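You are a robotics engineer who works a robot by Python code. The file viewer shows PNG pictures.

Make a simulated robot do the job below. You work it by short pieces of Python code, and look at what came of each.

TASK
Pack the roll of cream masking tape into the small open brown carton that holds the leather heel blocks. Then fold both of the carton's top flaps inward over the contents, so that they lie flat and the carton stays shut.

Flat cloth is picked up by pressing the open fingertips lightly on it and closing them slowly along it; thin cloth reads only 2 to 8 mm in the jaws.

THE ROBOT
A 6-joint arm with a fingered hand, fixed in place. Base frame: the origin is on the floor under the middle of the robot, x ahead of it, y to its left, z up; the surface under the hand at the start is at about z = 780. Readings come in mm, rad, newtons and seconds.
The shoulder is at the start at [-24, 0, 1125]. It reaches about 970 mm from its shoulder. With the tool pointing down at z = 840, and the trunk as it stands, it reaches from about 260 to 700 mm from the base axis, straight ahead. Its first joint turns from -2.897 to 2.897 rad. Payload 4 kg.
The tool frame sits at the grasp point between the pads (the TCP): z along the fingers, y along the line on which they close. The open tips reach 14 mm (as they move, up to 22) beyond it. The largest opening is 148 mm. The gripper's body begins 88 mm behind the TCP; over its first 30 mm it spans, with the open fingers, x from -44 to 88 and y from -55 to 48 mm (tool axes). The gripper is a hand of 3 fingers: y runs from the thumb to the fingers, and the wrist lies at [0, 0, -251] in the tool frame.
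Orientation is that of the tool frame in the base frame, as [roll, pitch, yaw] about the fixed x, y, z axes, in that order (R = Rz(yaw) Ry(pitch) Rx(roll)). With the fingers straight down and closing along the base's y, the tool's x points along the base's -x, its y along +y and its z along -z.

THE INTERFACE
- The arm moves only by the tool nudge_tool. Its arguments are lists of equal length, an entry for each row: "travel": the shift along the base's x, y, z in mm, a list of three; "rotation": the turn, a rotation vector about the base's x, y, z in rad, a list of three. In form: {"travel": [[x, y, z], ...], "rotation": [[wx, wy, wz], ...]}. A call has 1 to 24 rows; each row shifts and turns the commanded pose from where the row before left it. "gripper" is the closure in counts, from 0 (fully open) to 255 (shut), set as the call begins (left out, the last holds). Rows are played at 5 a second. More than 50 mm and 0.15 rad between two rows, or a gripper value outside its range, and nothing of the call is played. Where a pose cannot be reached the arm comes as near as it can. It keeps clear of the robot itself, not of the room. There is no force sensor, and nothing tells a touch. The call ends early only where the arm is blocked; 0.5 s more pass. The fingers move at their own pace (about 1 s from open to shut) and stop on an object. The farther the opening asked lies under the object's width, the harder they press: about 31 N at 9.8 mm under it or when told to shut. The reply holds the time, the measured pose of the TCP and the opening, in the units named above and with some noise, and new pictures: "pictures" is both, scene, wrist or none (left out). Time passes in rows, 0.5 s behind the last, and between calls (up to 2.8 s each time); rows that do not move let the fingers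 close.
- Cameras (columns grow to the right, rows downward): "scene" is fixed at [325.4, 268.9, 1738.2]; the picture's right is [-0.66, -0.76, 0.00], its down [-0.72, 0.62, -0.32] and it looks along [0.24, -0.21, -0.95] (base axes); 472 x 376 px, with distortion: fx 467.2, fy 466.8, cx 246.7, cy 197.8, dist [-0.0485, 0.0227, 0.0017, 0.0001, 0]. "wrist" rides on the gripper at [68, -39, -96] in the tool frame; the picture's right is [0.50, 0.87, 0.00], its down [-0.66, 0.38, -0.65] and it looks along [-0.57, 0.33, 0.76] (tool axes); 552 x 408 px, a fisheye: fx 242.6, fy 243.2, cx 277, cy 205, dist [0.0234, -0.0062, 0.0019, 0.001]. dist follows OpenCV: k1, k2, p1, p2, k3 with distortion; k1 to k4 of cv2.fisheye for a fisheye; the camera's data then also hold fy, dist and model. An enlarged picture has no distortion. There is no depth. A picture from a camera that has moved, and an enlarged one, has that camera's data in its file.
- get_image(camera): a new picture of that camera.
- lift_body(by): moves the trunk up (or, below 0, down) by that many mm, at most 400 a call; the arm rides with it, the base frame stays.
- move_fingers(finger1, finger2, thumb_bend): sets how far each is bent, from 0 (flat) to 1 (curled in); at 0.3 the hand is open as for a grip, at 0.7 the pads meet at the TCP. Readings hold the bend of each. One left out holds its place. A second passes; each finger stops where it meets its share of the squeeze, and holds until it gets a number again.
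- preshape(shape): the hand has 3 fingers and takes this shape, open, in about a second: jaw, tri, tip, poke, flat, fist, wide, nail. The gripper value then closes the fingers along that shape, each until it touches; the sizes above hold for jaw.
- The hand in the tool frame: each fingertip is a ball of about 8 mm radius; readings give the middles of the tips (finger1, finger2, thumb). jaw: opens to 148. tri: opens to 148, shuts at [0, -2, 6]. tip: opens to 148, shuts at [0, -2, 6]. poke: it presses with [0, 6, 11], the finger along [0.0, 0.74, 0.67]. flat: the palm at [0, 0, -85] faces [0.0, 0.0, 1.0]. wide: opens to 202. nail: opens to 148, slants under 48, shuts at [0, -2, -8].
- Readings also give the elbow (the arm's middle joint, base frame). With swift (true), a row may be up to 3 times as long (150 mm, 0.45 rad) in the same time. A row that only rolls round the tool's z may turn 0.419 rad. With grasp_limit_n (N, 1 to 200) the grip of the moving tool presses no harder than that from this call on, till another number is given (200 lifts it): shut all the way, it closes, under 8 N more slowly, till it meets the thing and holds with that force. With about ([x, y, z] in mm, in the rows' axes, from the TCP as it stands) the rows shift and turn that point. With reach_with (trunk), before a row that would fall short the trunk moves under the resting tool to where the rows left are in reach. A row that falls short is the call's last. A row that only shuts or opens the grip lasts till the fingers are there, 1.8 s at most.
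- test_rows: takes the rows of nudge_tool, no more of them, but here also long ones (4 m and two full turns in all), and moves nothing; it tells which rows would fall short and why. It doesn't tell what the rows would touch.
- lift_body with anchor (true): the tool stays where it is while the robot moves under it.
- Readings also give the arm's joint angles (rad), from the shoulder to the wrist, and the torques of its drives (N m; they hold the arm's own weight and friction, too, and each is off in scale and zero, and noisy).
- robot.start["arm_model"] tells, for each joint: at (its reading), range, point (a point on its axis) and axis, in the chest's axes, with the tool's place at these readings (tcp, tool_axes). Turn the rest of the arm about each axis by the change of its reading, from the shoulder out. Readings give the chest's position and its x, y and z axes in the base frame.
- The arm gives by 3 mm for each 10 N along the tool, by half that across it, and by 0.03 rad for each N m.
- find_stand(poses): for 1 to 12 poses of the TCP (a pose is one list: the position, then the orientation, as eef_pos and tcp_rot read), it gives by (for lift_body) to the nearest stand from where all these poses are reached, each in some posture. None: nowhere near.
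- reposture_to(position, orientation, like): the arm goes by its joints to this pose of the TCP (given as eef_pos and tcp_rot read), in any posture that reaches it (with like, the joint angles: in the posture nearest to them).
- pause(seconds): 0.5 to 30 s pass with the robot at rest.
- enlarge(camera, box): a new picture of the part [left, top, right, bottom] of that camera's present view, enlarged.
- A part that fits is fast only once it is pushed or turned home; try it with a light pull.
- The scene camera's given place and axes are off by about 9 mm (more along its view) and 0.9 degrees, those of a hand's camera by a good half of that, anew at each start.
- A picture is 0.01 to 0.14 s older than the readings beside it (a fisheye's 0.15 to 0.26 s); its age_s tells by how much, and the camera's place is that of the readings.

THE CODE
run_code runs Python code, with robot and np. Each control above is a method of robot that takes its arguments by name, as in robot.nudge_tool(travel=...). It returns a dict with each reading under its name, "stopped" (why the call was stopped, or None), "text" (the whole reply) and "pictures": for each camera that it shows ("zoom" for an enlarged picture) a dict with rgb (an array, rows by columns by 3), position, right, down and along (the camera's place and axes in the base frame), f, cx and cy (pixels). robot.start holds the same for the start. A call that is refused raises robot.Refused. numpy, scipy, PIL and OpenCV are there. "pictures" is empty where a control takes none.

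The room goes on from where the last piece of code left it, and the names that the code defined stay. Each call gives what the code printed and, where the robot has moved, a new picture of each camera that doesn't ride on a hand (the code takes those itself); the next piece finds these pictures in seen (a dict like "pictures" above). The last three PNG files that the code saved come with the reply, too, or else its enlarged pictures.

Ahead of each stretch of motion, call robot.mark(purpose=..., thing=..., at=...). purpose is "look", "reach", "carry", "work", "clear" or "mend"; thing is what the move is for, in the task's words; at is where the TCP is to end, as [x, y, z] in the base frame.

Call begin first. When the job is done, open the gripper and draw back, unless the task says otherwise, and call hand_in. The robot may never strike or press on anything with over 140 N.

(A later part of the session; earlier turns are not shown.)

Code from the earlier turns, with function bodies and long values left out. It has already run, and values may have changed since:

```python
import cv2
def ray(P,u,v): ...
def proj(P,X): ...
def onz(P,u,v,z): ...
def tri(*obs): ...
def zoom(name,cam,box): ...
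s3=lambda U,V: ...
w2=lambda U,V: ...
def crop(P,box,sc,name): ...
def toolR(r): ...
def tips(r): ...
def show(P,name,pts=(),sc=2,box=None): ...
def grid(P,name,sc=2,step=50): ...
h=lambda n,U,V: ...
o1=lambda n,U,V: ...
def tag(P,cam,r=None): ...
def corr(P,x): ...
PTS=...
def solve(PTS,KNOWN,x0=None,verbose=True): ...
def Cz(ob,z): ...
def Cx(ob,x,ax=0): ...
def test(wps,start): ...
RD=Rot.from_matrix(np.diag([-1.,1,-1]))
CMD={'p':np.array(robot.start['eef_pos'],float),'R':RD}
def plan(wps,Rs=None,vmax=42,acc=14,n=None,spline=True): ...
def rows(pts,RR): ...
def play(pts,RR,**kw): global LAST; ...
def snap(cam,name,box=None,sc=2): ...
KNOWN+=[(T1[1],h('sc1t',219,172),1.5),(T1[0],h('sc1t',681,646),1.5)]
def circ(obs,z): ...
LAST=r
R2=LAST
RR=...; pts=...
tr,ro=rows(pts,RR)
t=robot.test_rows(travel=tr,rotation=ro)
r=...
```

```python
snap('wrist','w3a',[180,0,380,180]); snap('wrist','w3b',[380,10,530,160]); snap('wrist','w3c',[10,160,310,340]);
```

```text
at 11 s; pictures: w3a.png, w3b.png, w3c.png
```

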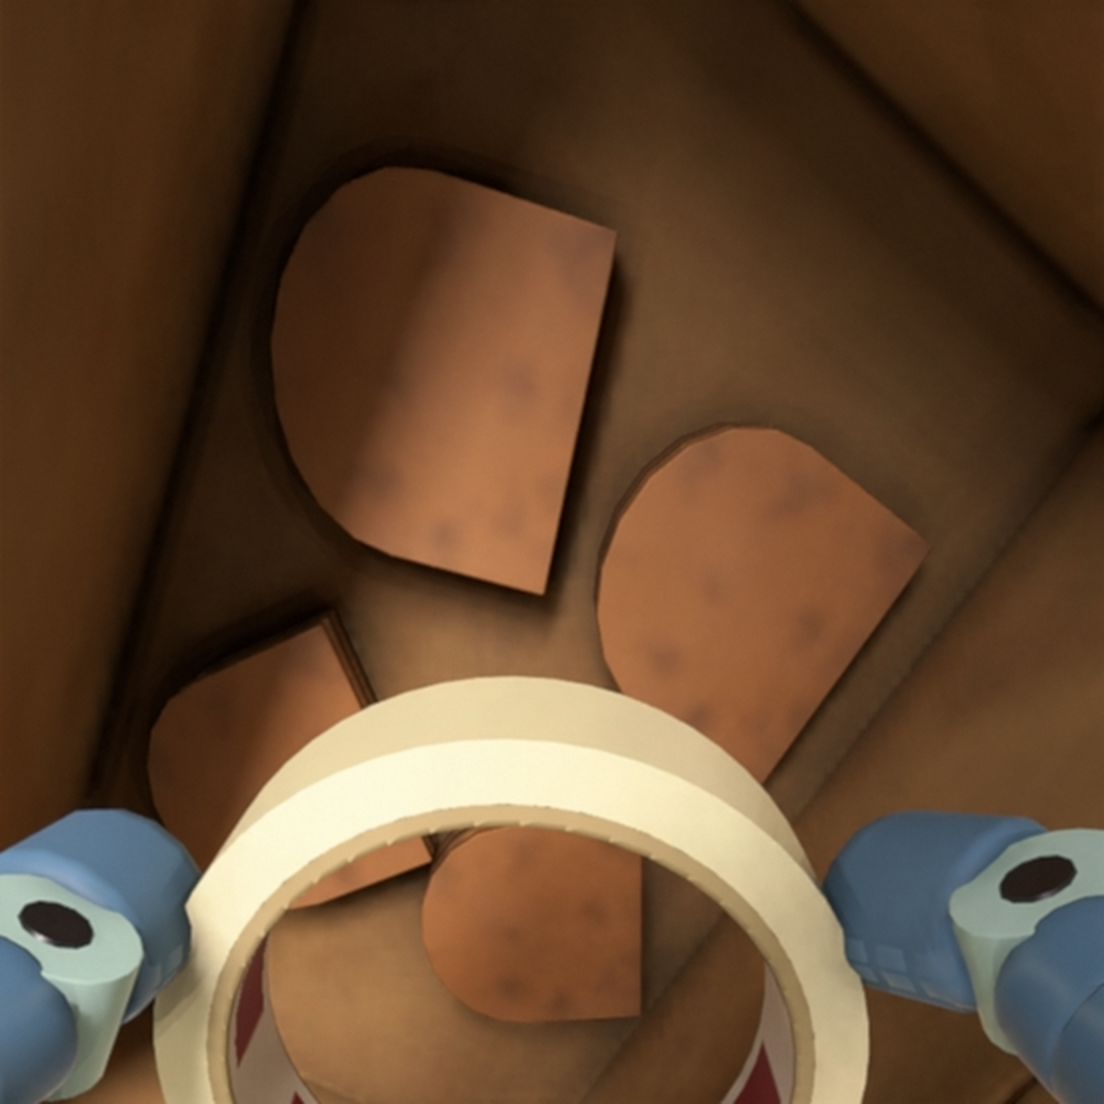

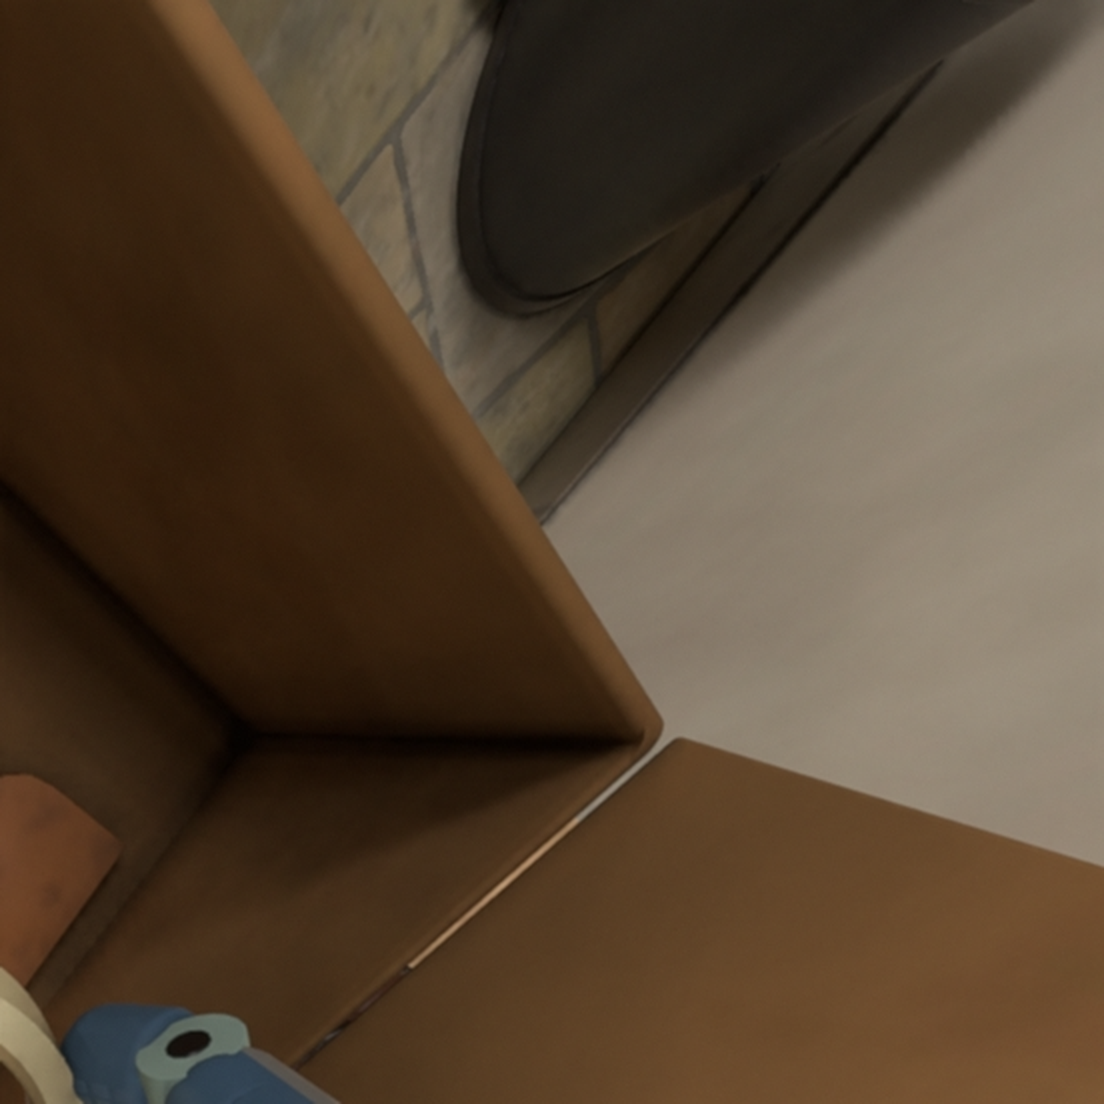

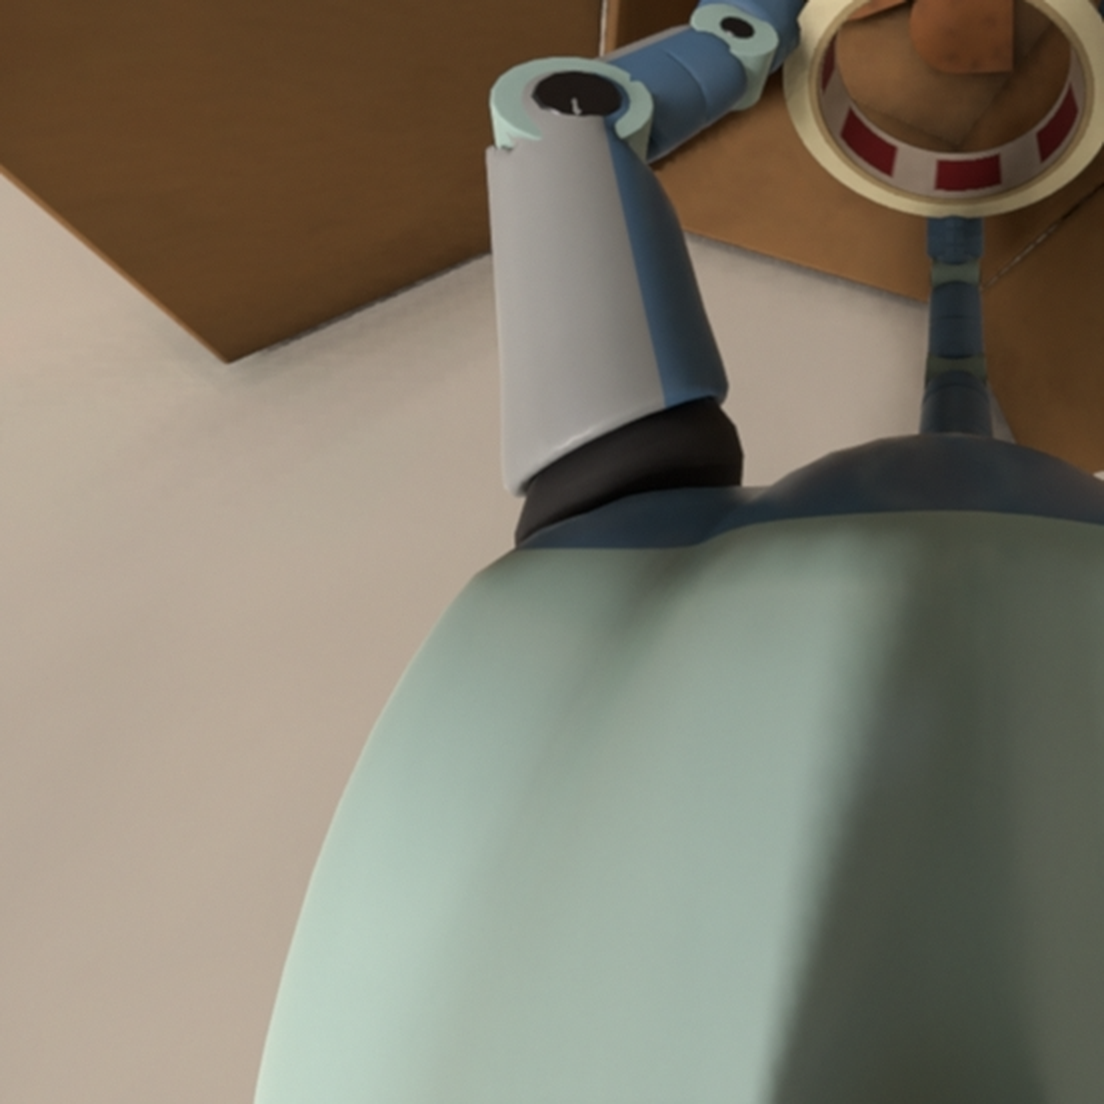

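```python
PTS['benchFar'][0].append(h('w2a',68,957)); PTS['benchFar2'][0].append(h('w2a',137,976))
PTS['flapRfar'][0].append(h('w3c',229,363))
PTS['hC1']=([h('sc2b',532,426),h('w3a',543,594)],None)
PTS['hC2']=([h('sc2b',706,537),h('w3a',616,232)],None)
PTS['hD1']=([h('sc2b',450,722),h('w3a',929,546)],None)
PTS['hA1']=([h('sc2b',369,262),h('w3a',431,860)],None)
PTS['hA2']=([h('sc2b',577,255),h('w3a',323,623)],None)
PTS['hB1']=([h('sc2b',132,401),h('w3a',641,1016)],None)
PTS['rimNL']=([h('cn',359,427),h('w3b',641,741)],None)
PTS['flapLhingeN']=([h('cn',338,470),h('w3b',679,738)],None)
CAL,ZB,G=solve(PTS,KNOWN)
for z in (795,800,805,810):
    print(z,'C width scene',np.linalg.norm(Cz(h('sc2b',532,426),z)-Cz(h('sc2b',706,537),z)).round(1),'wrist',np.linalg.norm(Cz(h('w3a',543,594),z)-Cz(h('w3a',616,232),z)).round(1),
      'C2-B1',np.linalg.norm(Cz(h('sc2b',132,401),z)-Cz(h('sc2b',706,537),z)).round(1),np.linalg.norm(Cz(h('w3a',641,1016),z)-Cz(h('w3a',616,232),z)).round(1))
# block side height
t=G['hA2']; print('A2 bottom',Cx(h('sc2b',582,271),t[0]),Cx(h('sc2b',582,271),t[1],1),Cx(h('w3a',334,609),t[0]))
```

```text
cost 13.4794452234568 x [ -4.967   1.653  -4.387  -0.004   0.013  -0.008  -0.311   2.651  -1.721
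   0.002  -0.003   0.001 778.862] sd [2.333 2.175 2.213 0.002 0.003 0.003 0.918 0.892 1.139 0.002 0.002 0.003
 1.353]
benchFar [ 737.  -100.7  778.9] sd [1.7 1.  1.4] [0.1, 0.2, 0.4, 0.1]
benchFar2 [737.  -85.2 778.9] sd [1.7 1.  1.4] [0.4, 0.7, 0.5, 0.1]
benchNear [398.9 -99.4 778.9] sd [1.4 1.4 1.4] [0.1, 0.1]
benchNear2 [399.  -84.1 778.9] sd [1.4 1.4 1.4] [0.3, 0.3]
tableCorner [ 734.7 -202.1  877.4] sd [2.1 1.4 1.8] [0.5, 0.5, 0.7]
stain [ 545.4 -399.   872.3] sd [ 7.  15.9 22.3] [0.1, 0.1]
f1 [289.4 -75.3  -0.2] sd [3.  2.7 2. ] [0.5, 0.5]
f2 [319.3  36.5   0.1] sd [3.  2.7 2. ] [0.8, 0.8]
f4 [ 365.4 -225.3   -0.1] sd [3.1 2.7 2. ] [1.2, 1.2]
flapRfar [ 748.4   89.8 1016.5] sd [1.3 1.2 1.4] [0.6, 0.2, 0.5]
flapRnear [ 448.    91.2 1018.5] sd [1.1 1.3 2. ] [0.1, 0.1]
boxFarL [745.  335.4 934.6] sd [2.2 2.1 2.6] [0.3, 0.3]
flapLfar [ 747.7  387.2 1017.1] sd [2.2 2.2 2.3] [0.4, 0.4]
flapLnear [ 449.8  388.  1017.9] sd [1.6 2.  2.2] [0.2, 0.2]
boxNearRbot [448.1 143.1 778.8] sd [1.2 1.4 1.4] [1.0, 1.0, 0.2]
hC1 [557.9 235.5 811.6] sd [ 2.2  1.3 11.7] [0.2, 0.2]
hC2 [496.9 216.9 805.8] sd [1.1 1.1 7. ] [0.1, 0.1]
hD1 [504.6 310.4 806. ] sd [1.1 1.8 5. ] [0.0, 0.0]
hA1 [632.1 241.3 808.9] sd [ 4.8  1.5 11.6] [0.7, 0.7]
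hA2 [573.1 196.7 874.2] sd [19.9  5.7 72.6] [0.5, 0.5]
hB1 [645.6 323.5 807.8] sd [2.6 2.2 5.4] [0.5, 0.5]
rimNL [451.9 333.2 936.1] sd [1.3 1.7 2.3] [0.3, 0.3]
flapLhingeN [448.7 338.2 936.8] sd [1.3 1.7 2.2] [0.1, 0.1]
795 C width scene 65.7 wrist 67.4 C2-B1 186.4 191.4
800 C width scene 65.3 wrist 66.2 C2-B1 185.4 188.0
805 C width scene 65.1 wrist 65.0 C2-B1 184.4 184.6
810 C width scene 64.6 wrist 63.8 C2-B1 183.3 181.1
A2 bottom [573.1 196.3 856.4] [571.8 196.7 861. ] [573.1 196.9 862.1]
at 11 s; pictures: none, as the robot has not moved
```

```python
outl={'A':[(369,262),(577,255),(576,130),(555,90),(515,63),(475,57),(430,68),(390,100),(371,150)],
'B':[(132,401),(334,451),(374,330),(368,280),(335,240),(280,222),(225,230),(185,262),(168,295)],
'C':[(532,426),(706,537),(780,425),(790,375),(775,325),(735,292),(685,284),(635,295),(605,325)],
'D':[(318,561),(450,722),(555,635),(580,590),(578,535),(550,485),(500,460),(450,460),(410,482)]}
polys={k:np.array([Cz(h('sc2b',*p),805.5)[:2] for p in v]) for k,v in outl.items()}
from scipy.spatial import ConvexHull
def margin(c):
    S=[];n={}
    for k,p in polys.items():
        n[k]=0
        for a in np.arange(0,360,3):
            for rr in (38,44):
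                q=c+rr*np.array([np.cos(np.radians(a)),np.sin(np.radians(a))])
                if cv2.pointPolygonTest(p.astype(np.float32),(float(q[0]),float(q[1])),False)>0: S.append(q); n[k]+=1
    H=ConvexHull(np.array(S)); return round(float(-(H.equations[:,:2]@c+H.equations[:,2]).max()),1),n
for x in (570,578,586,594):
    for y in (238,244,250): print(x,y,margin(np.array([x,y],float)))
print('tape centre in grip',[ (z,circ([h('w2a',*p) for p in [(175,540),(902,560),(540,248),(545,847)]],z)) for z in (803,805,807)], R2['eef_pos'])
print('right hinge/inner wall', Cz(h('w3',247,205),936),Cz(h('w3',310,20),936), Cz(h('w3',290,80),936))
```

```text
570 238 (-1.0, {'A': 0, 'B': 0, 'C': 48, 'D': 54})
570 244 (23.0, {'A': 0, 'B': 8, 'C': 42, 'D': 59})
570 250 (26.8, {'A': 0, 'B': 16, 'C': 34, 'D': 64})
578 238 (40.7, {'A': 12, 'B': 14, 'C': 43, 'D': 48})
578 244 (24.0, {'A': 0, 'B': 32, 'C': 36, 'D': 54})
578 250 (26.8, {'A': 0, 'B': 41, 'C': 29, 'D': 58})
586 238 (41.5, {'A': 37, 'B': 39, 'C': 36, 'D': 38})
586 244 (39.2, {'A': 17, 'B': 48, 'C': 30, 'D': 44})
586 250 (35.6, {'A': 7, 'B': 52, 'C': 21, 'D': 50})
594 238 (41.1, {'A': 56, 'B': 50, 'C': 27, 'D': 27})
594 244 (39.2, {'A': 43, 'B': 57, 'C': 19, 'D': 34})
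594 250 (36.9, {'A': 28, 'B': 59, 'C': 9, 'D': 38})
tape centre in grip [(803, (array([583.1, -62.8]), np.float64(45.7))), (805, (array([581.7, -63.5]), np.float64(44.8))), (807, (array([580.3, -64.1]), np.float64(43.9)))] [582.4, -59.4, 805.5]
right hinge/inner wall [597.3 142.6 936. ] [536.  144.9 936. ] [554.2 145.6 936. ]
at 11 s; pictures: none, as the robot has not moved
```

```python
robot.mark(purpose='carry',thing='roll of cream masking tape',at=[589,250,832])
r=play(*plan([[590.5,251.5,833.5]],vmax=34,acc=8)); R4=r
snap('wrist','w4'); snap('wrist','w4a',[160,70,390,290]);
```

```text
time: 12.7
eef_pos: [590.7, 250.5, 831.9]
tcp_rot: [-3.141, -0.002, 3.14]
finger_gap: 86.9
shape: jaw
bend: [0.47, 0.48, 0.46]
fingertips: [[43.4, 23.4, 6.4], [-43.0, 22.6, 6.4], [0.6, -53.0, 6.9]]
joint angles: [-0.387, 1.021, 0.0, 1.023, -0.061, 0.976, -1.152]
joint torques: [-2.71, -26.46, 0.44, -6.12, 0.04, -0.25, 0.05]
elbow: [311.1, 128.6, 1243.5]
joints allow a turn about the tool's z of: [4.014, -1.745]
trunk travel left (down, up): [-275.0, 42.0]
chest position: [-54.0, -0.2, 1128.5]
chest axes: [[0.9912, 0.0, -0.1323], [0.0, 1.0, 0.0], [0.1323, 0.0, 0.9912]]
rows 8 pos err [ 0.2 -1.  -1.6] rot err [-0.001  0.002 -0.002]
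at 13 s; pictures: scene, w4.png, w4a.png
```

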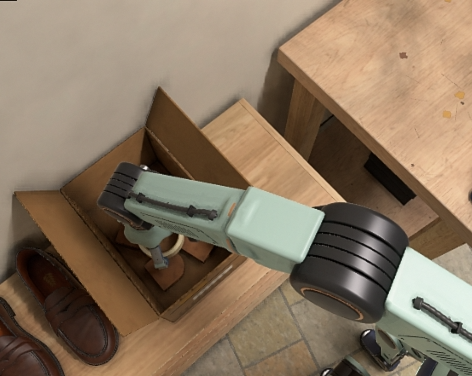

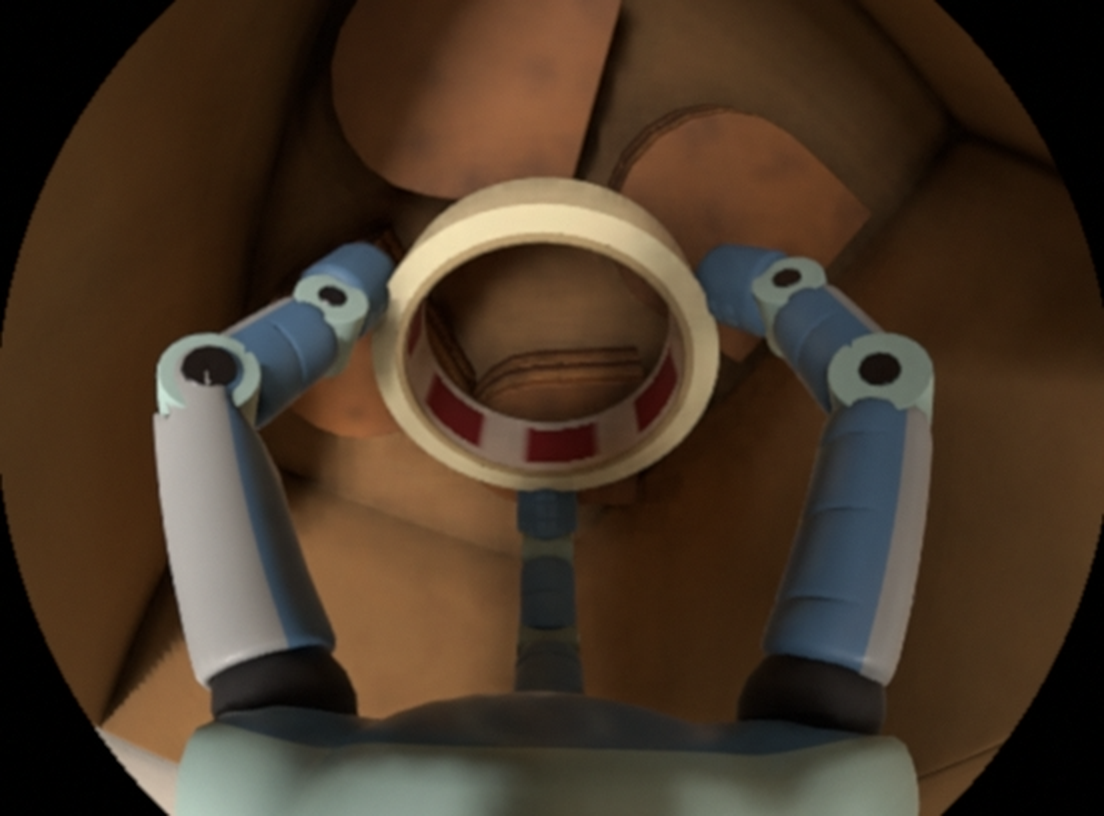

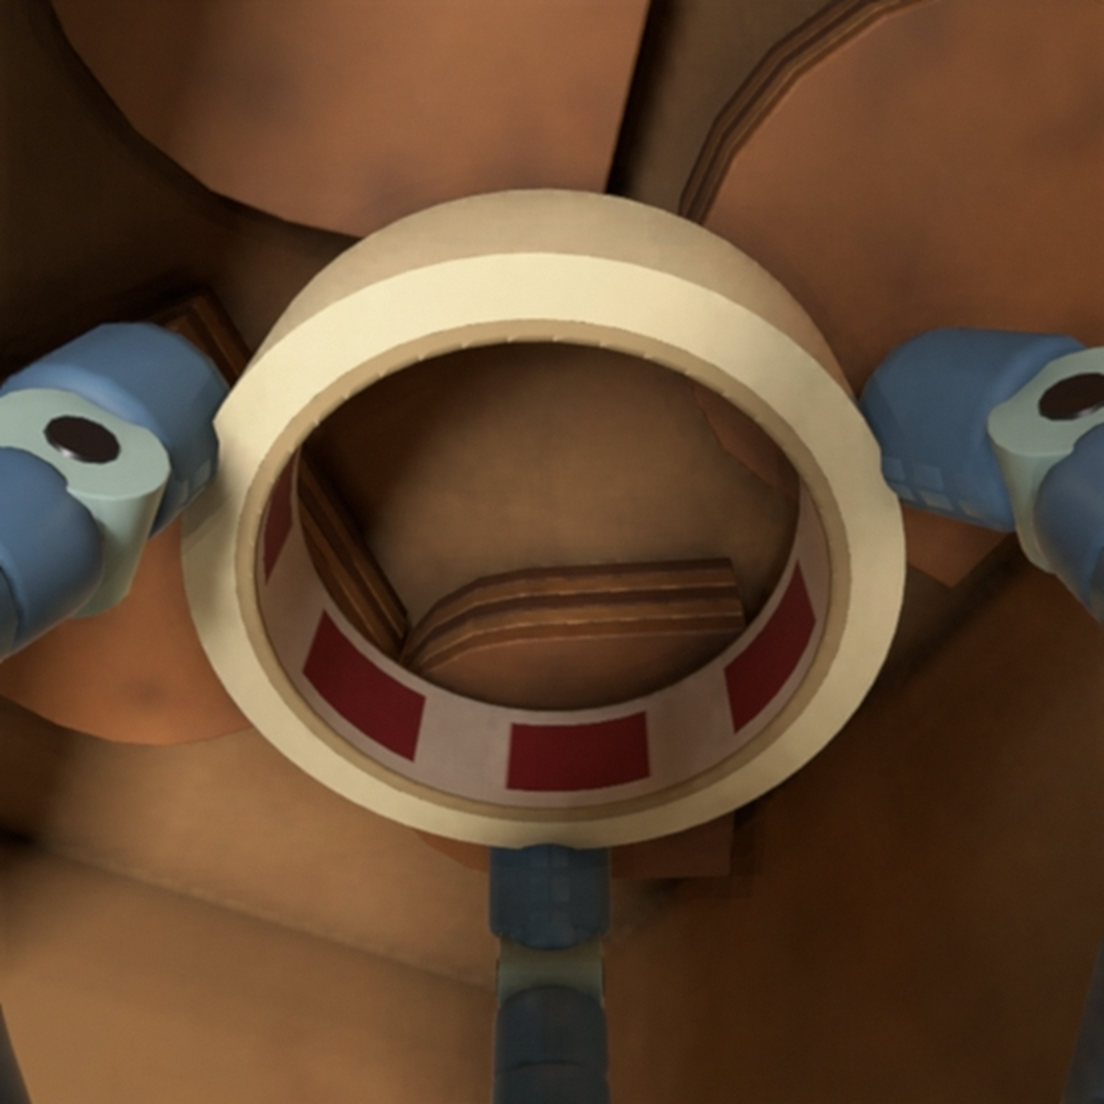

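```python
PTS['hB1'][0].append(h('w4a',729,874)); PTS['hD1'][0].append(h('w4',870,214))
PTS['hB2']=([h('sc2b',334,451),h('w4a',745,629)],None)
PTS['hD2']=([h('sc2b',318,561),h('w4a',952,587)],None)
PTS.pop('hA2')
CAL,ZB,G=solve(PTS,KNOWN)
t=G['hB2']; print('B2 bottom',Cx(h('w4a',731,559),t[0]),Cx(h('w4a',731,559),t[1],1))
for z in (803,805,807): print(z,Cz(h('w4a',745,629),z),Cz(h('sc2b',334,451),z),Cz(h('w4a',952,587),z),Cz(h('sc2b',318,561),z))
print('tape bottom now',R4['eef_pos'][2]-(R2['eef_pos'][2]-ZB))
```

```text
cost 15.229986390982766 x [ -6.003   2.122  -3.736  -0.004   0.013  -0.007  -0.302   2.659  -1.677
   0.003  -0.004   0.    778.664] sd [2.275 2.18  2.068 0.002 0.002 0.003 0.892 0.883 1.137 0.002 0.002 0.003
 1.348]
benchFar [ 737.5 -100.6  778.7] sd [1.6 1.  1.4] [0.1, 0.3, 0.3, 0.1]
benchFar2 [737.4 -85.1 778.7] sd [1.6 1.  1.4] [0.4, 0.7, 0.4, 0.2]
benchNear [399.1 -99.7 778.7] sd [1.3 1.3 1.4] [0.0, 0.0]
benchNear2 [399.2 -84.4 778.7] sd [1.3 1.3 1.4] [0.4, 0.4]
tableCorner [ 735.2 -202.1  877.3] sd [2.1 1.3 1.8] [0.5, 0.6, 0.8]
stain [ 545.4 -398.1  874. ] sd [ 7.  15.8 22.3] [0.2, 0.2]
f1 [290.  -76.   -0.2] sd [2.9 2.7 2. ] [0.6, 0.6]
f2 [319.8  35.9   0. ] sd [2.8 2.7 2. ] [0.9, 0.9]
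f4 [ 366.1 -225.9   -0.1] sd [3.  2.7 2. ] [1.2, 1.2]
flapRfar [ 748.5   90.1 1016.6] sd [1.3 1.2 1.4] [0.5, 0.1, 0.4]
flapRnear [ 447.9   91.2 1018.2] sd [1.1 1.3 2. ] [0.2, 0.2]
boxFarL [745.2 336.1 934. ] sd [2.2 2.  2.6] [0.3, 0.3]
flapLfar [ 747.8  388.1 1016.6] sd [2.2 2.1 2.3] [0.4, 0.4]
flapLnear [ 449.4  388.5 1017.2] sd [1.5 1.9 2.1] [0.1, 0.1]
boxNearRbot [448.  143.  778.6] sd [1.1 1.4 1.4] [1.0, 1.0, 0.2]
hC1 [558.5 235.7 808.6] sd [ 2.2  1.3 11.2] [0.2, 0.2]
hC2 [497.  216.8 804.2] sd [1.1 1.1 6.7] [0.0, 0.0]
hD1 [504.7 311.7 801. ] sd [1.  1.5 2.4] [0.3, 0.7, 0.4]
hA1 [632.8 241.5 807.3] sd [ 4.8  1.5 11.4] [0.5, 0.5]
hB1 [648.6 325.2 801.4] sd [1.6 1.5 2.1] [0.6, 1.1, 0.6]
rimNL [451.6 333.6 935.4] sd [1.2 1.6 2.2] [0.4, 0.4]
flapLhingeN [448.4 338.6 936.1] sd [1.3 1.6 2.1] [0.1, 0.1]
hB2 [593.1 286.6 803.6] sd [1.9 1.8 3.3] [0.4, 0.4]
hD2 [570.2 311.  802.3] sd [1.4 2.  2.8] [0.1, 0.1]
B2 bottom [593.1 287.2 782.3] [592.6 286.6 783.4]
803 [593.4 287.  803. ] [593.9 286.4 803. ] [570.  310.5 803. ] [569.9 311.  803. ]
805 [592.3 285.8 805. ] [593.3 286.4 805. ] [569.3 309.  805. ] [569.3 310.9 805. ]
807 [591.2 284.7 807. ] [592.7 286.3 807. ] [568.5 307.4 807. ] [568.8 310.8 807. ]
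tape bottom now 805.0635480495085
at 13 s; pictures: none, as the robot has not moved
```

```python
robot.mark(purpose='carry',thing='roll of cream masking tape',at=[590,250,829.5])
r=play([np.array([590.5,251.5,830.8])],[RD],pictures='none')
robot.mark(purpose='clear',thing='roll of cream masking tape',at=[592,238,1005])
r=robot.nudge_tool(travel=[[0,0,0]],rotation=[[0,0,0]],gripper=35,pictures='none'); LAST=r; print(r['text'])
if r['finger_gap']>110:
    r=play(*plan([[590.5,251.5,930],[592,238,1005]],vmax=42,acc=14)); R5=r
    snap('wrist','w5'); snap('scene','sc5',[40,60,300,330]);
```

```text
time: 13.2
eef_pos: [589.2, 251.3, 831.1]
tcp_rot: [-3.141, 0.0, 3.14]
finger_gap: 86.9
shape: jaw
bend: [0.47, 0.48, 0.46]
fingertips: [[43.4, 23.4, 6.4], [-43.0, 22.6, 6.4], [0.6, -53.0, 6.9]]
joint angles: [-0.387, 1.025, 0.0, 1.021, -0.061, 0.972, -1.15]
joint torques: [-2.84, -25.12, 0.41, -6.14, -0.01, -0.21, 0.02]
elbow: [308.3, 125.1, 1243.1]
joints allow a turn about the tool's z of: [4.014, -1.745]
trunk travel left (down, up): [-275.0, 42.0]
chest position: [-54.1, -0.2, 1128.5]
chest axes: [[0.9912, 0.0, -0.1322], [0.0, 1.0, 0.0], [0.1322, 0.0, 0.9912]]
rows 1 pos err [-1.3 -0.2  0.3] rot err [-0.001  0.    -0.002]
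time: 14.6
eef_pos: [589.1, 251.3, 830.8]
tcp_rot: [-3.141, -0.002, 3.141]
finger_gap: 128.0
shape: jaw
bend: [0.35, 0.35, 0.36]
fingertips: [[63.1, 35.3, 6.3], [-62.0, 35.6, 5.7], [-0.4, -71.7, 5.9]]
joint angles: [-0.387, 1.025, 0.0, 1.021, -0.061, 0.972, -1.152]
joint torques: [-2.27, -26.14, 0.65, -6.48, 0.06, -0.17, -0.02]
elbow: [308.3, 125.1, 1243.1]
joints allow a turn about the tool's z of: [4.014, -1.745]
trunk travel left (down, up): [-275.0, 42.0]
chest position: [-54.1, -0.2, 1128.5]
chest axes: [[0.9912, 0.0, -0.1322], [0.0, 1.0, 0.0], [0.1322, 0.0, 0.9912]]
time: 16.4
eef_pos: [592.9, 236.3, 1003.8]
tcp_rot: [-3.141, -0.002, 3.14]
finger_gap: 127.9
shape: jaw
bend: [0.35, 0.35, 0.35]
fingertips: [[63.1, 35.3, 6.3], [-62.0, 35.6, 5.7], [-0.4, -71.7, 5.9]]
joint angles: [-0.38, 0.792, 0.0, 0.965, -0.051, 1.262, -1.176]
joint torques: [-2.25, -24.23, 0.41, -7.3, -0.01, -0.09, 0.04]
elbow: [276.3, 108.7, 1325.6]
joints allow a turn about the tool's z of: [4.189, -1.745]
trunk travel left (down, up): [-275.0, 42.0]
chest position: [-54.0, -0.2, 1128.5]
chest axes: [[0.9912, 0.0, -0.1323], [0.0, 1.0, 0.0], [0.1323, 0.0, 0.9912]]
rows 7 pos err [ 0.9 -1.7 -1.2] rot err [-0.001  0.002 -0.002]
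at 16 s; pictures: scene, w5.png, sc5.png
```

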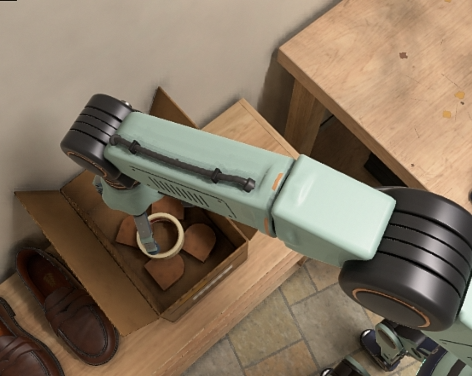

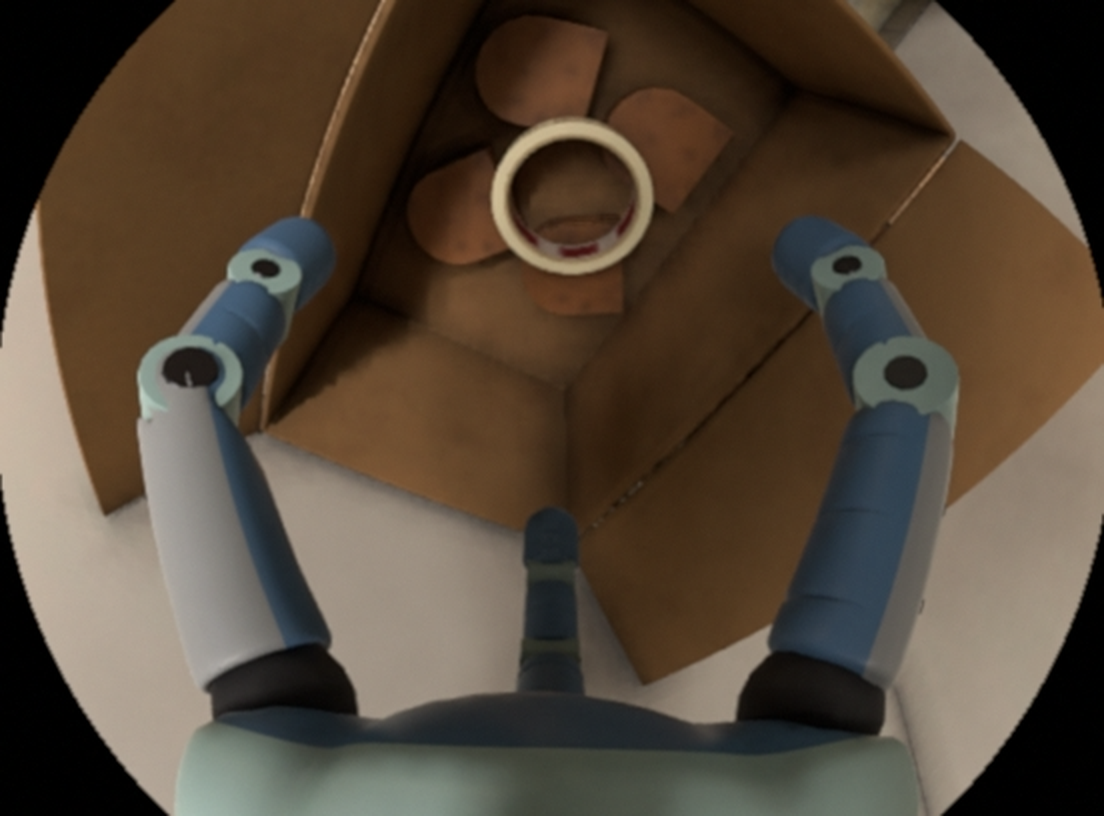

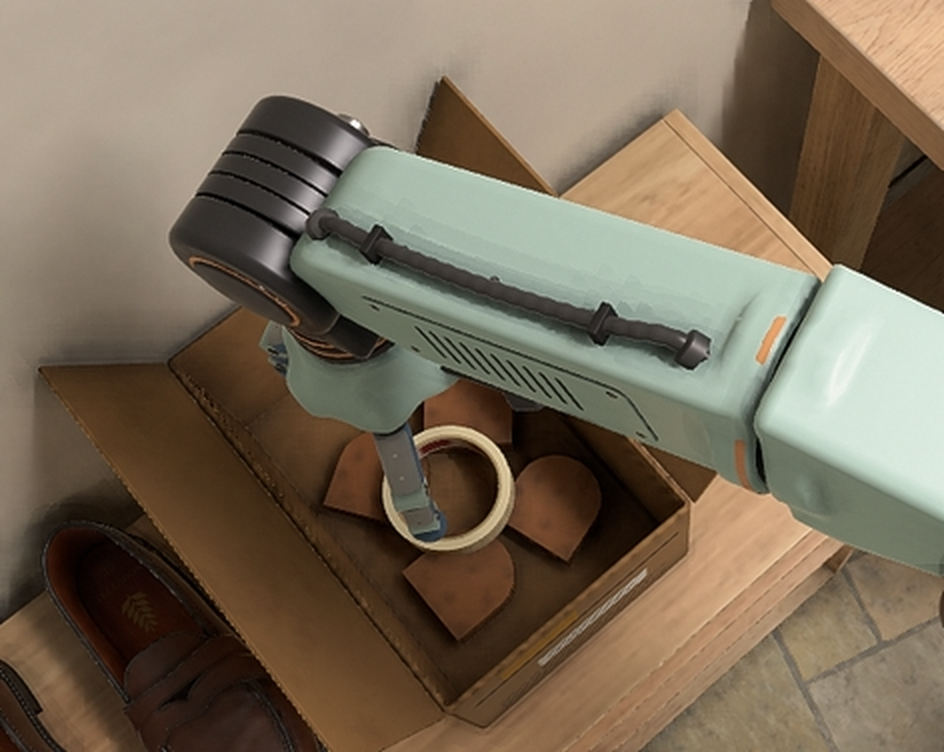

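```python
X=594
th=lambda y,z:[X,y+71.7,z+6]
ptsA,RA=plan([th(128,1042),th(88,1052),th(66,1034),th(66,1008)],vmax=36,acc=14)
save=dict(CMD); CMD['p']=ptsA[-1]
ptsB,RB=plan([th(100,1007),th(129,1010),th(167,1006),th(198,984),th(208.5,967),th(212.5,946.5)],vmax=22,acc=7)
CMD.update(save)
print(len(ptsA),len(ptsB)); print(np.round(ptsA+ptsB))
tr,ro=rows(ptsA+ptsB,RA+RB); t=robot.test_rows(travel=tr,rotation=ro); print(t['text'])
if 'would fall short' not in t['text']:
    robot.mark(purpose='reach',thing="carton's right top flap",at=list(map(float,ptsA[-1])))
    r=play(ptsA,RA,pictures='none')
    robot.mark(purpose='work',thing="carton's right top flap",at=list(map(float,ptsB[-1])))
    r=play(ptsB,RB); R6=r
    snap('wrist','w6'); snap('scene','sc6',[40,60,300,330]);
```

```text
7 11
[[ 593.  233. 1015.]
 [ 593.  219. 1033.]
 [ 594.  195. 1050.]
 [ 594.  167. 1057.]
 [ 594.  141. 1047.]
 [ 594.  138. 1025.]
 [ 594.  138. 1014.]
 [ 594.  144. 1014.]
 [ 594.  157. 1013.]
 [ 594.  177. 1013.]
 [ 594.  197. 1016.]
 [ 594.  218. 1015.]
 [ 594.  238. 1012.]
 [ 594.  256. 1003.]
 [ 594.  271.  989.]
 [ 594.  281.  972.]
 [ 594.  284.  959.]
 [ 594.  284.  953.]]
every row is in reach
fingertips at the last pose, as now bent (base frame): [[531.0, 319.0, 946.0], [656.0, 319.0, 946.0], [594.0, 211.0, 946.0]]
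time: 18.1
eef_pos: [593.4, 136.0, 1012.5]
tcp_rot: [-3.141, -0.002, 3.141]
finger_gap: 127.9
shape: jaw
bend: [0.35, 0.35, 0.35]
fingertips: [[63.1, 35.3, 6.3], [-62.0, 35.6, 5.7], [-0.4, -71.7, 5.9]]
joint angles: [-0.225, 0.682, 0.0, 1.138, -0.031, 1.192, -1.335]
joint torques: [-2.24, -23.92, 0.56, -6.71, -0.02, -0.27, 0.08]
elbow: [266.8, 58.3, 1356.5]
joints allow a turn about the tool's z of: [4.189, -1.571]
trunk travel left (down, up): [-275.0, 42.0]
chest position: [-54.1, -0.3, 1128.5]
chest axes: [[0.9912, 0.0, -0.1322], [0.0, 1.0, 0.0001], [0.1322, -0.0001, 0.9912]]
rows 7 pos err [-0.6 -1.7 -1.5] rot err [-0.001  0.002 -0.001]
time: 20.6
eef_pos: [592.9, 282.7, 951.9]
tcp_rot: [-3.139, 0.0, 3.141]
finger_gap: 128.0
shape: jaw
bend: [0.35, 0.35, 0.35]
fingertips: [[63.1, 35.3, 6.3], [-62.0, 35.6, 5.7], [-0.4, -71.7, 5.9]]
joint angles: [-0.44, 0.915, 0.0, 0.881, -0.063, 1.227, -1.112]
joint torques: [-2.82, -23.97, 0.44, -6.62, 0.04, -0.21, 0.06]
elbow: [287.4, 134.1, 1283.8]
joints allow a turn about the tool's z of: [4.014, -1.745]
trunk travel left (down, up): [-275.0, 42.0]
chest position: [-54.2, -0.2, 1128.5]
chest axes: [[0.9912, 0.0, -0.1321], [0.0, 1.0, 0.0], [0.1321, 0.0, 0.9912]]
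rows 11 pos err [-1.1 -1.5 -0.6] rot err [-0.003  0.    -0.001]
at 21 s; pictures: scene, w6.png, sc6.png
```

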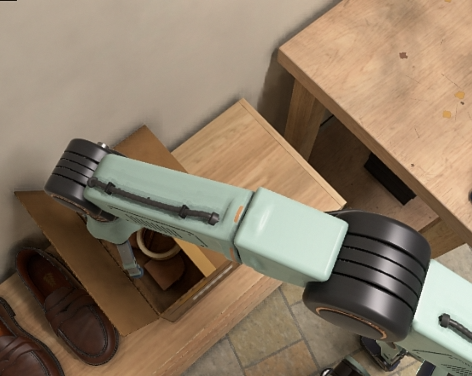

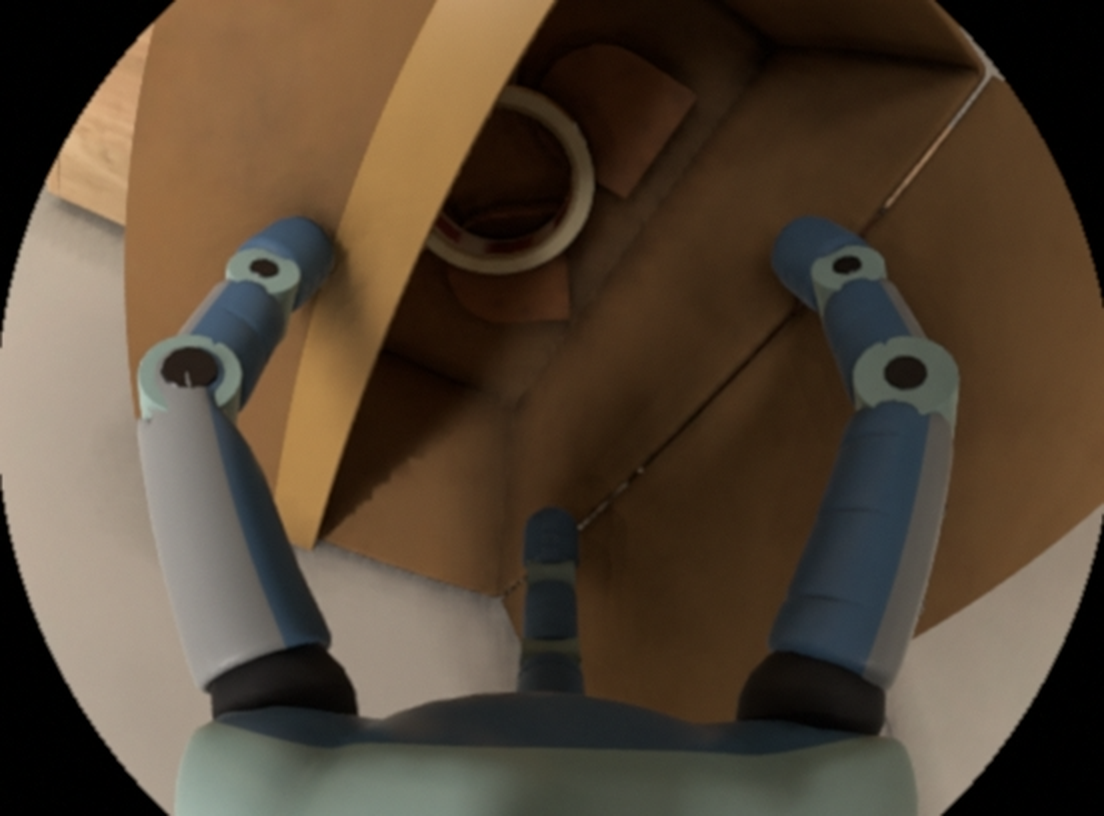

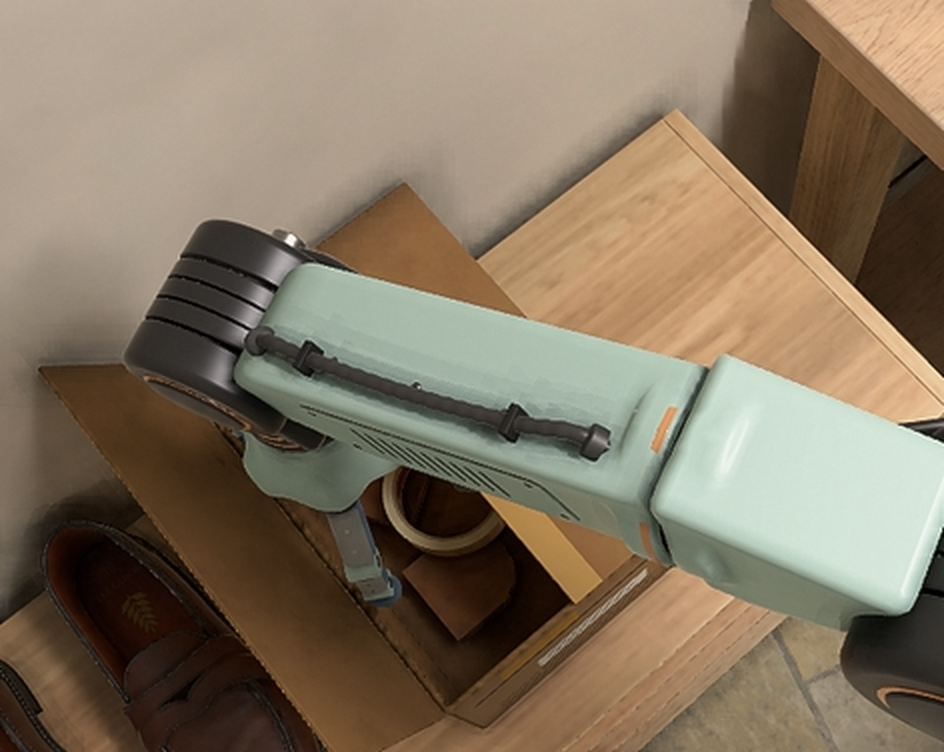

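```python
snap('wrist','w6a',[120,230,220,310]); snap('scene','sc6a',[175,235,255,315])
for z in (935,940,945): print(z,Cz(h('w6',313,548),z),Cz(h('sc6',574,603),z),Cz(h('w6',455,180),z))
fi=lambda x,y,z:[x,y-35.5,z+6]
for X in (590,570,550,530):
    print(X); test([fi(X,345,1020),fi(X,385,1050),fi(X,412,1040),fi(X,412,1008),fi(X,350,1010),fi(X,265,946)],CMD['p'])
```

```text
935 [747.8 237.5 935. ] [449.7 237.  935. ] [561.  238.3 935. ]
940 [738.2 237.8 940. ] [448.8 237.3 940. ] [559.4 238.6 940. ]
945 [728.6 238.2 945. ] [448.  237.5 945. ] [557.8 239.  945. ]
590
would fall short: row 2, 3, 4 (row 2: the arm is stretched; short by 4.0 mm and 0.0 rad; another posture of the arm reaches the last pose; with reach_with the robot looks for a place from which the rows are in reach)
fingertips at the last pose, as now bent (base frame): [[527.0, 265.0, 945.0], [652.0, 265.0, 945.0], [590.0, 157.0, 945.0]]
570
every row is in reach
fingertips at the last pose, as now bent (base frame): [[507.0, 265.0, 945.0], [632.0, 265.0, 945.0], [570.0, 157.0, 945.0]]
550
every row is in reach
fingertips at the last pose, as now bent (base frame): [[487.0, 265.0, 945.0], [612.0, 265.0, 945.0], [550.0, 157.0, 945.0]]
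530
every row is in reach
fingertips at the last pose, as now bent (base frame): [[467.0, 265.0, 945.0], [592.0, 265.0, 945.0], [530.0, 157.0, 945.0]]
at 21 s; pictures: scene, w6a.png, sc6a.png
```

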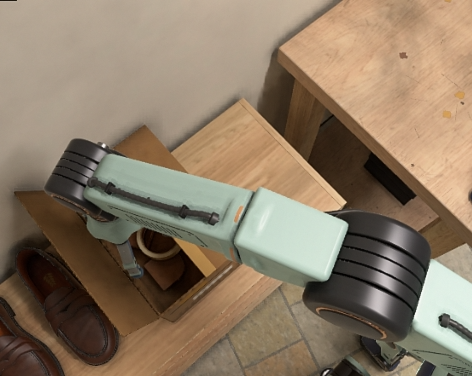

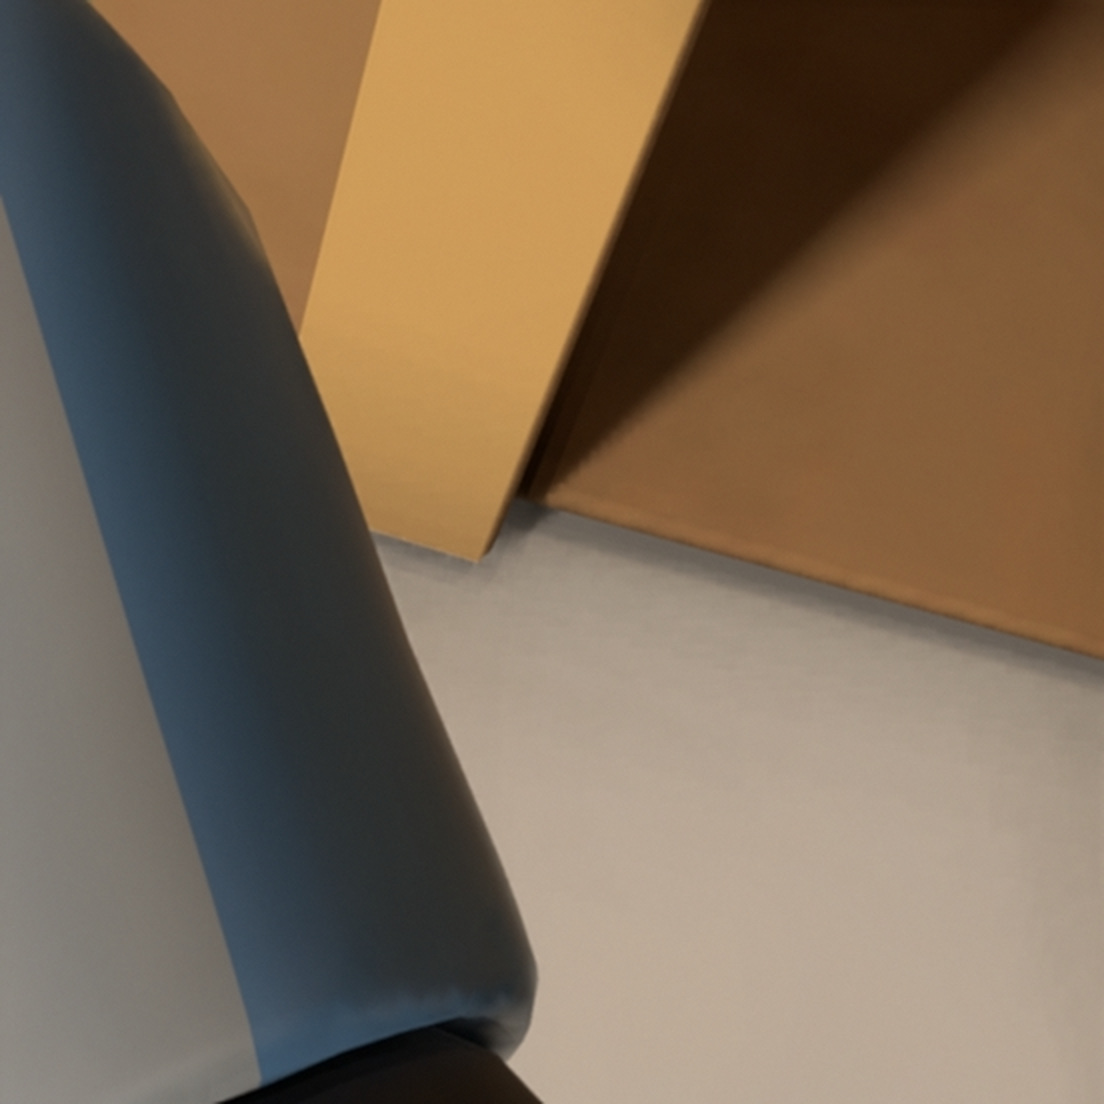

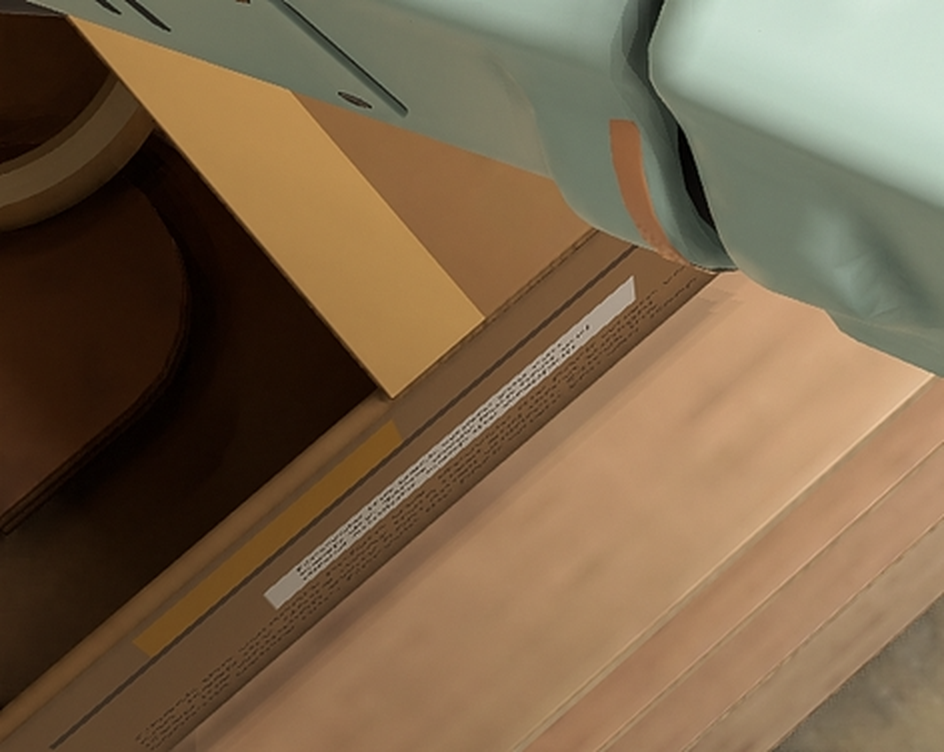

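```python
X=568
ptsA,RA=plan([fi(588,326,990),fi(578,352,1038),fi(X,390,1052),fi(X,414,1036),fi(X,414,1008)],vmax=36,acc=14)
print(np.round(ptsA))
tr,ro=rows(ptsA,RA); t=robot.test_rows(travel=tr,rotation=ro); print(t['text'])
if 'would fall short' not in t['text']:
    robot.mark(purpose='reach',thing="carton's left top flap",at=list(map(float,ptsA[-1])))
    r=play(ptsA,RA); R7=r
    snap('wrist','w7'); snap('scene','sc7',[40,60,300,330]);
```

```text
[[ 593.  285.  965.]
 [ 589.  289.  989.]
 [ 584.  299. 1019.]
 [ 578.  317. 1044.]
 [ 569.  344. 1057.]
 [ 568.  374. 1050.]
 [ 568.  378. 1026.]
 [ 568.  378. 1014.]]
every row is in reach
fingertips at the last pose, as now bent (base frame): [[504.0, 414.0, 1007.0], [629.0, 414.0, 1007.0], [567.0, 306.0, 1007.0]]
time: 22.6
eef_pos: [567.4, 377.2, 1013.8]
tcp_rot: [-3.141, -0.002, 3.141]
finger_gap: 128.0
shape: jaw
bend: [0.35, 0.35, 0.35]
fingertips: [[63.1, 35.3, 6.3], [-62.0, 35.6, 5.7], [-0.4, -71.7, 5.9]]
joint angles: [-0.586, 1.019, 0.0, 0.508, -0.073, 1.503, -0.983]
joint torques: [-2.57, -26.93, 0.84, -6.65, 0.12, -0.25, -0.02]
elbow: [276.2, 187.2, 1249.1]
joints allow a turn about the tool's z of: [3.84, -1.92]
trunk travel left (down, up): [-275.0, 42.0]
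chest position: [-54.0, 0.0, 1128.5]
chest axes: [[0.9912, 0.0, -0.1322], [0.0, 1.0, -0.0001], [0.1322, 0.0001, 0.9912]]
rows 8 pos err [-0.6 -1.3 -0.2] rot err [-0.001  0.002 -0.001]
at 23 s; pictures: scene, w7.png, sc7.png
```

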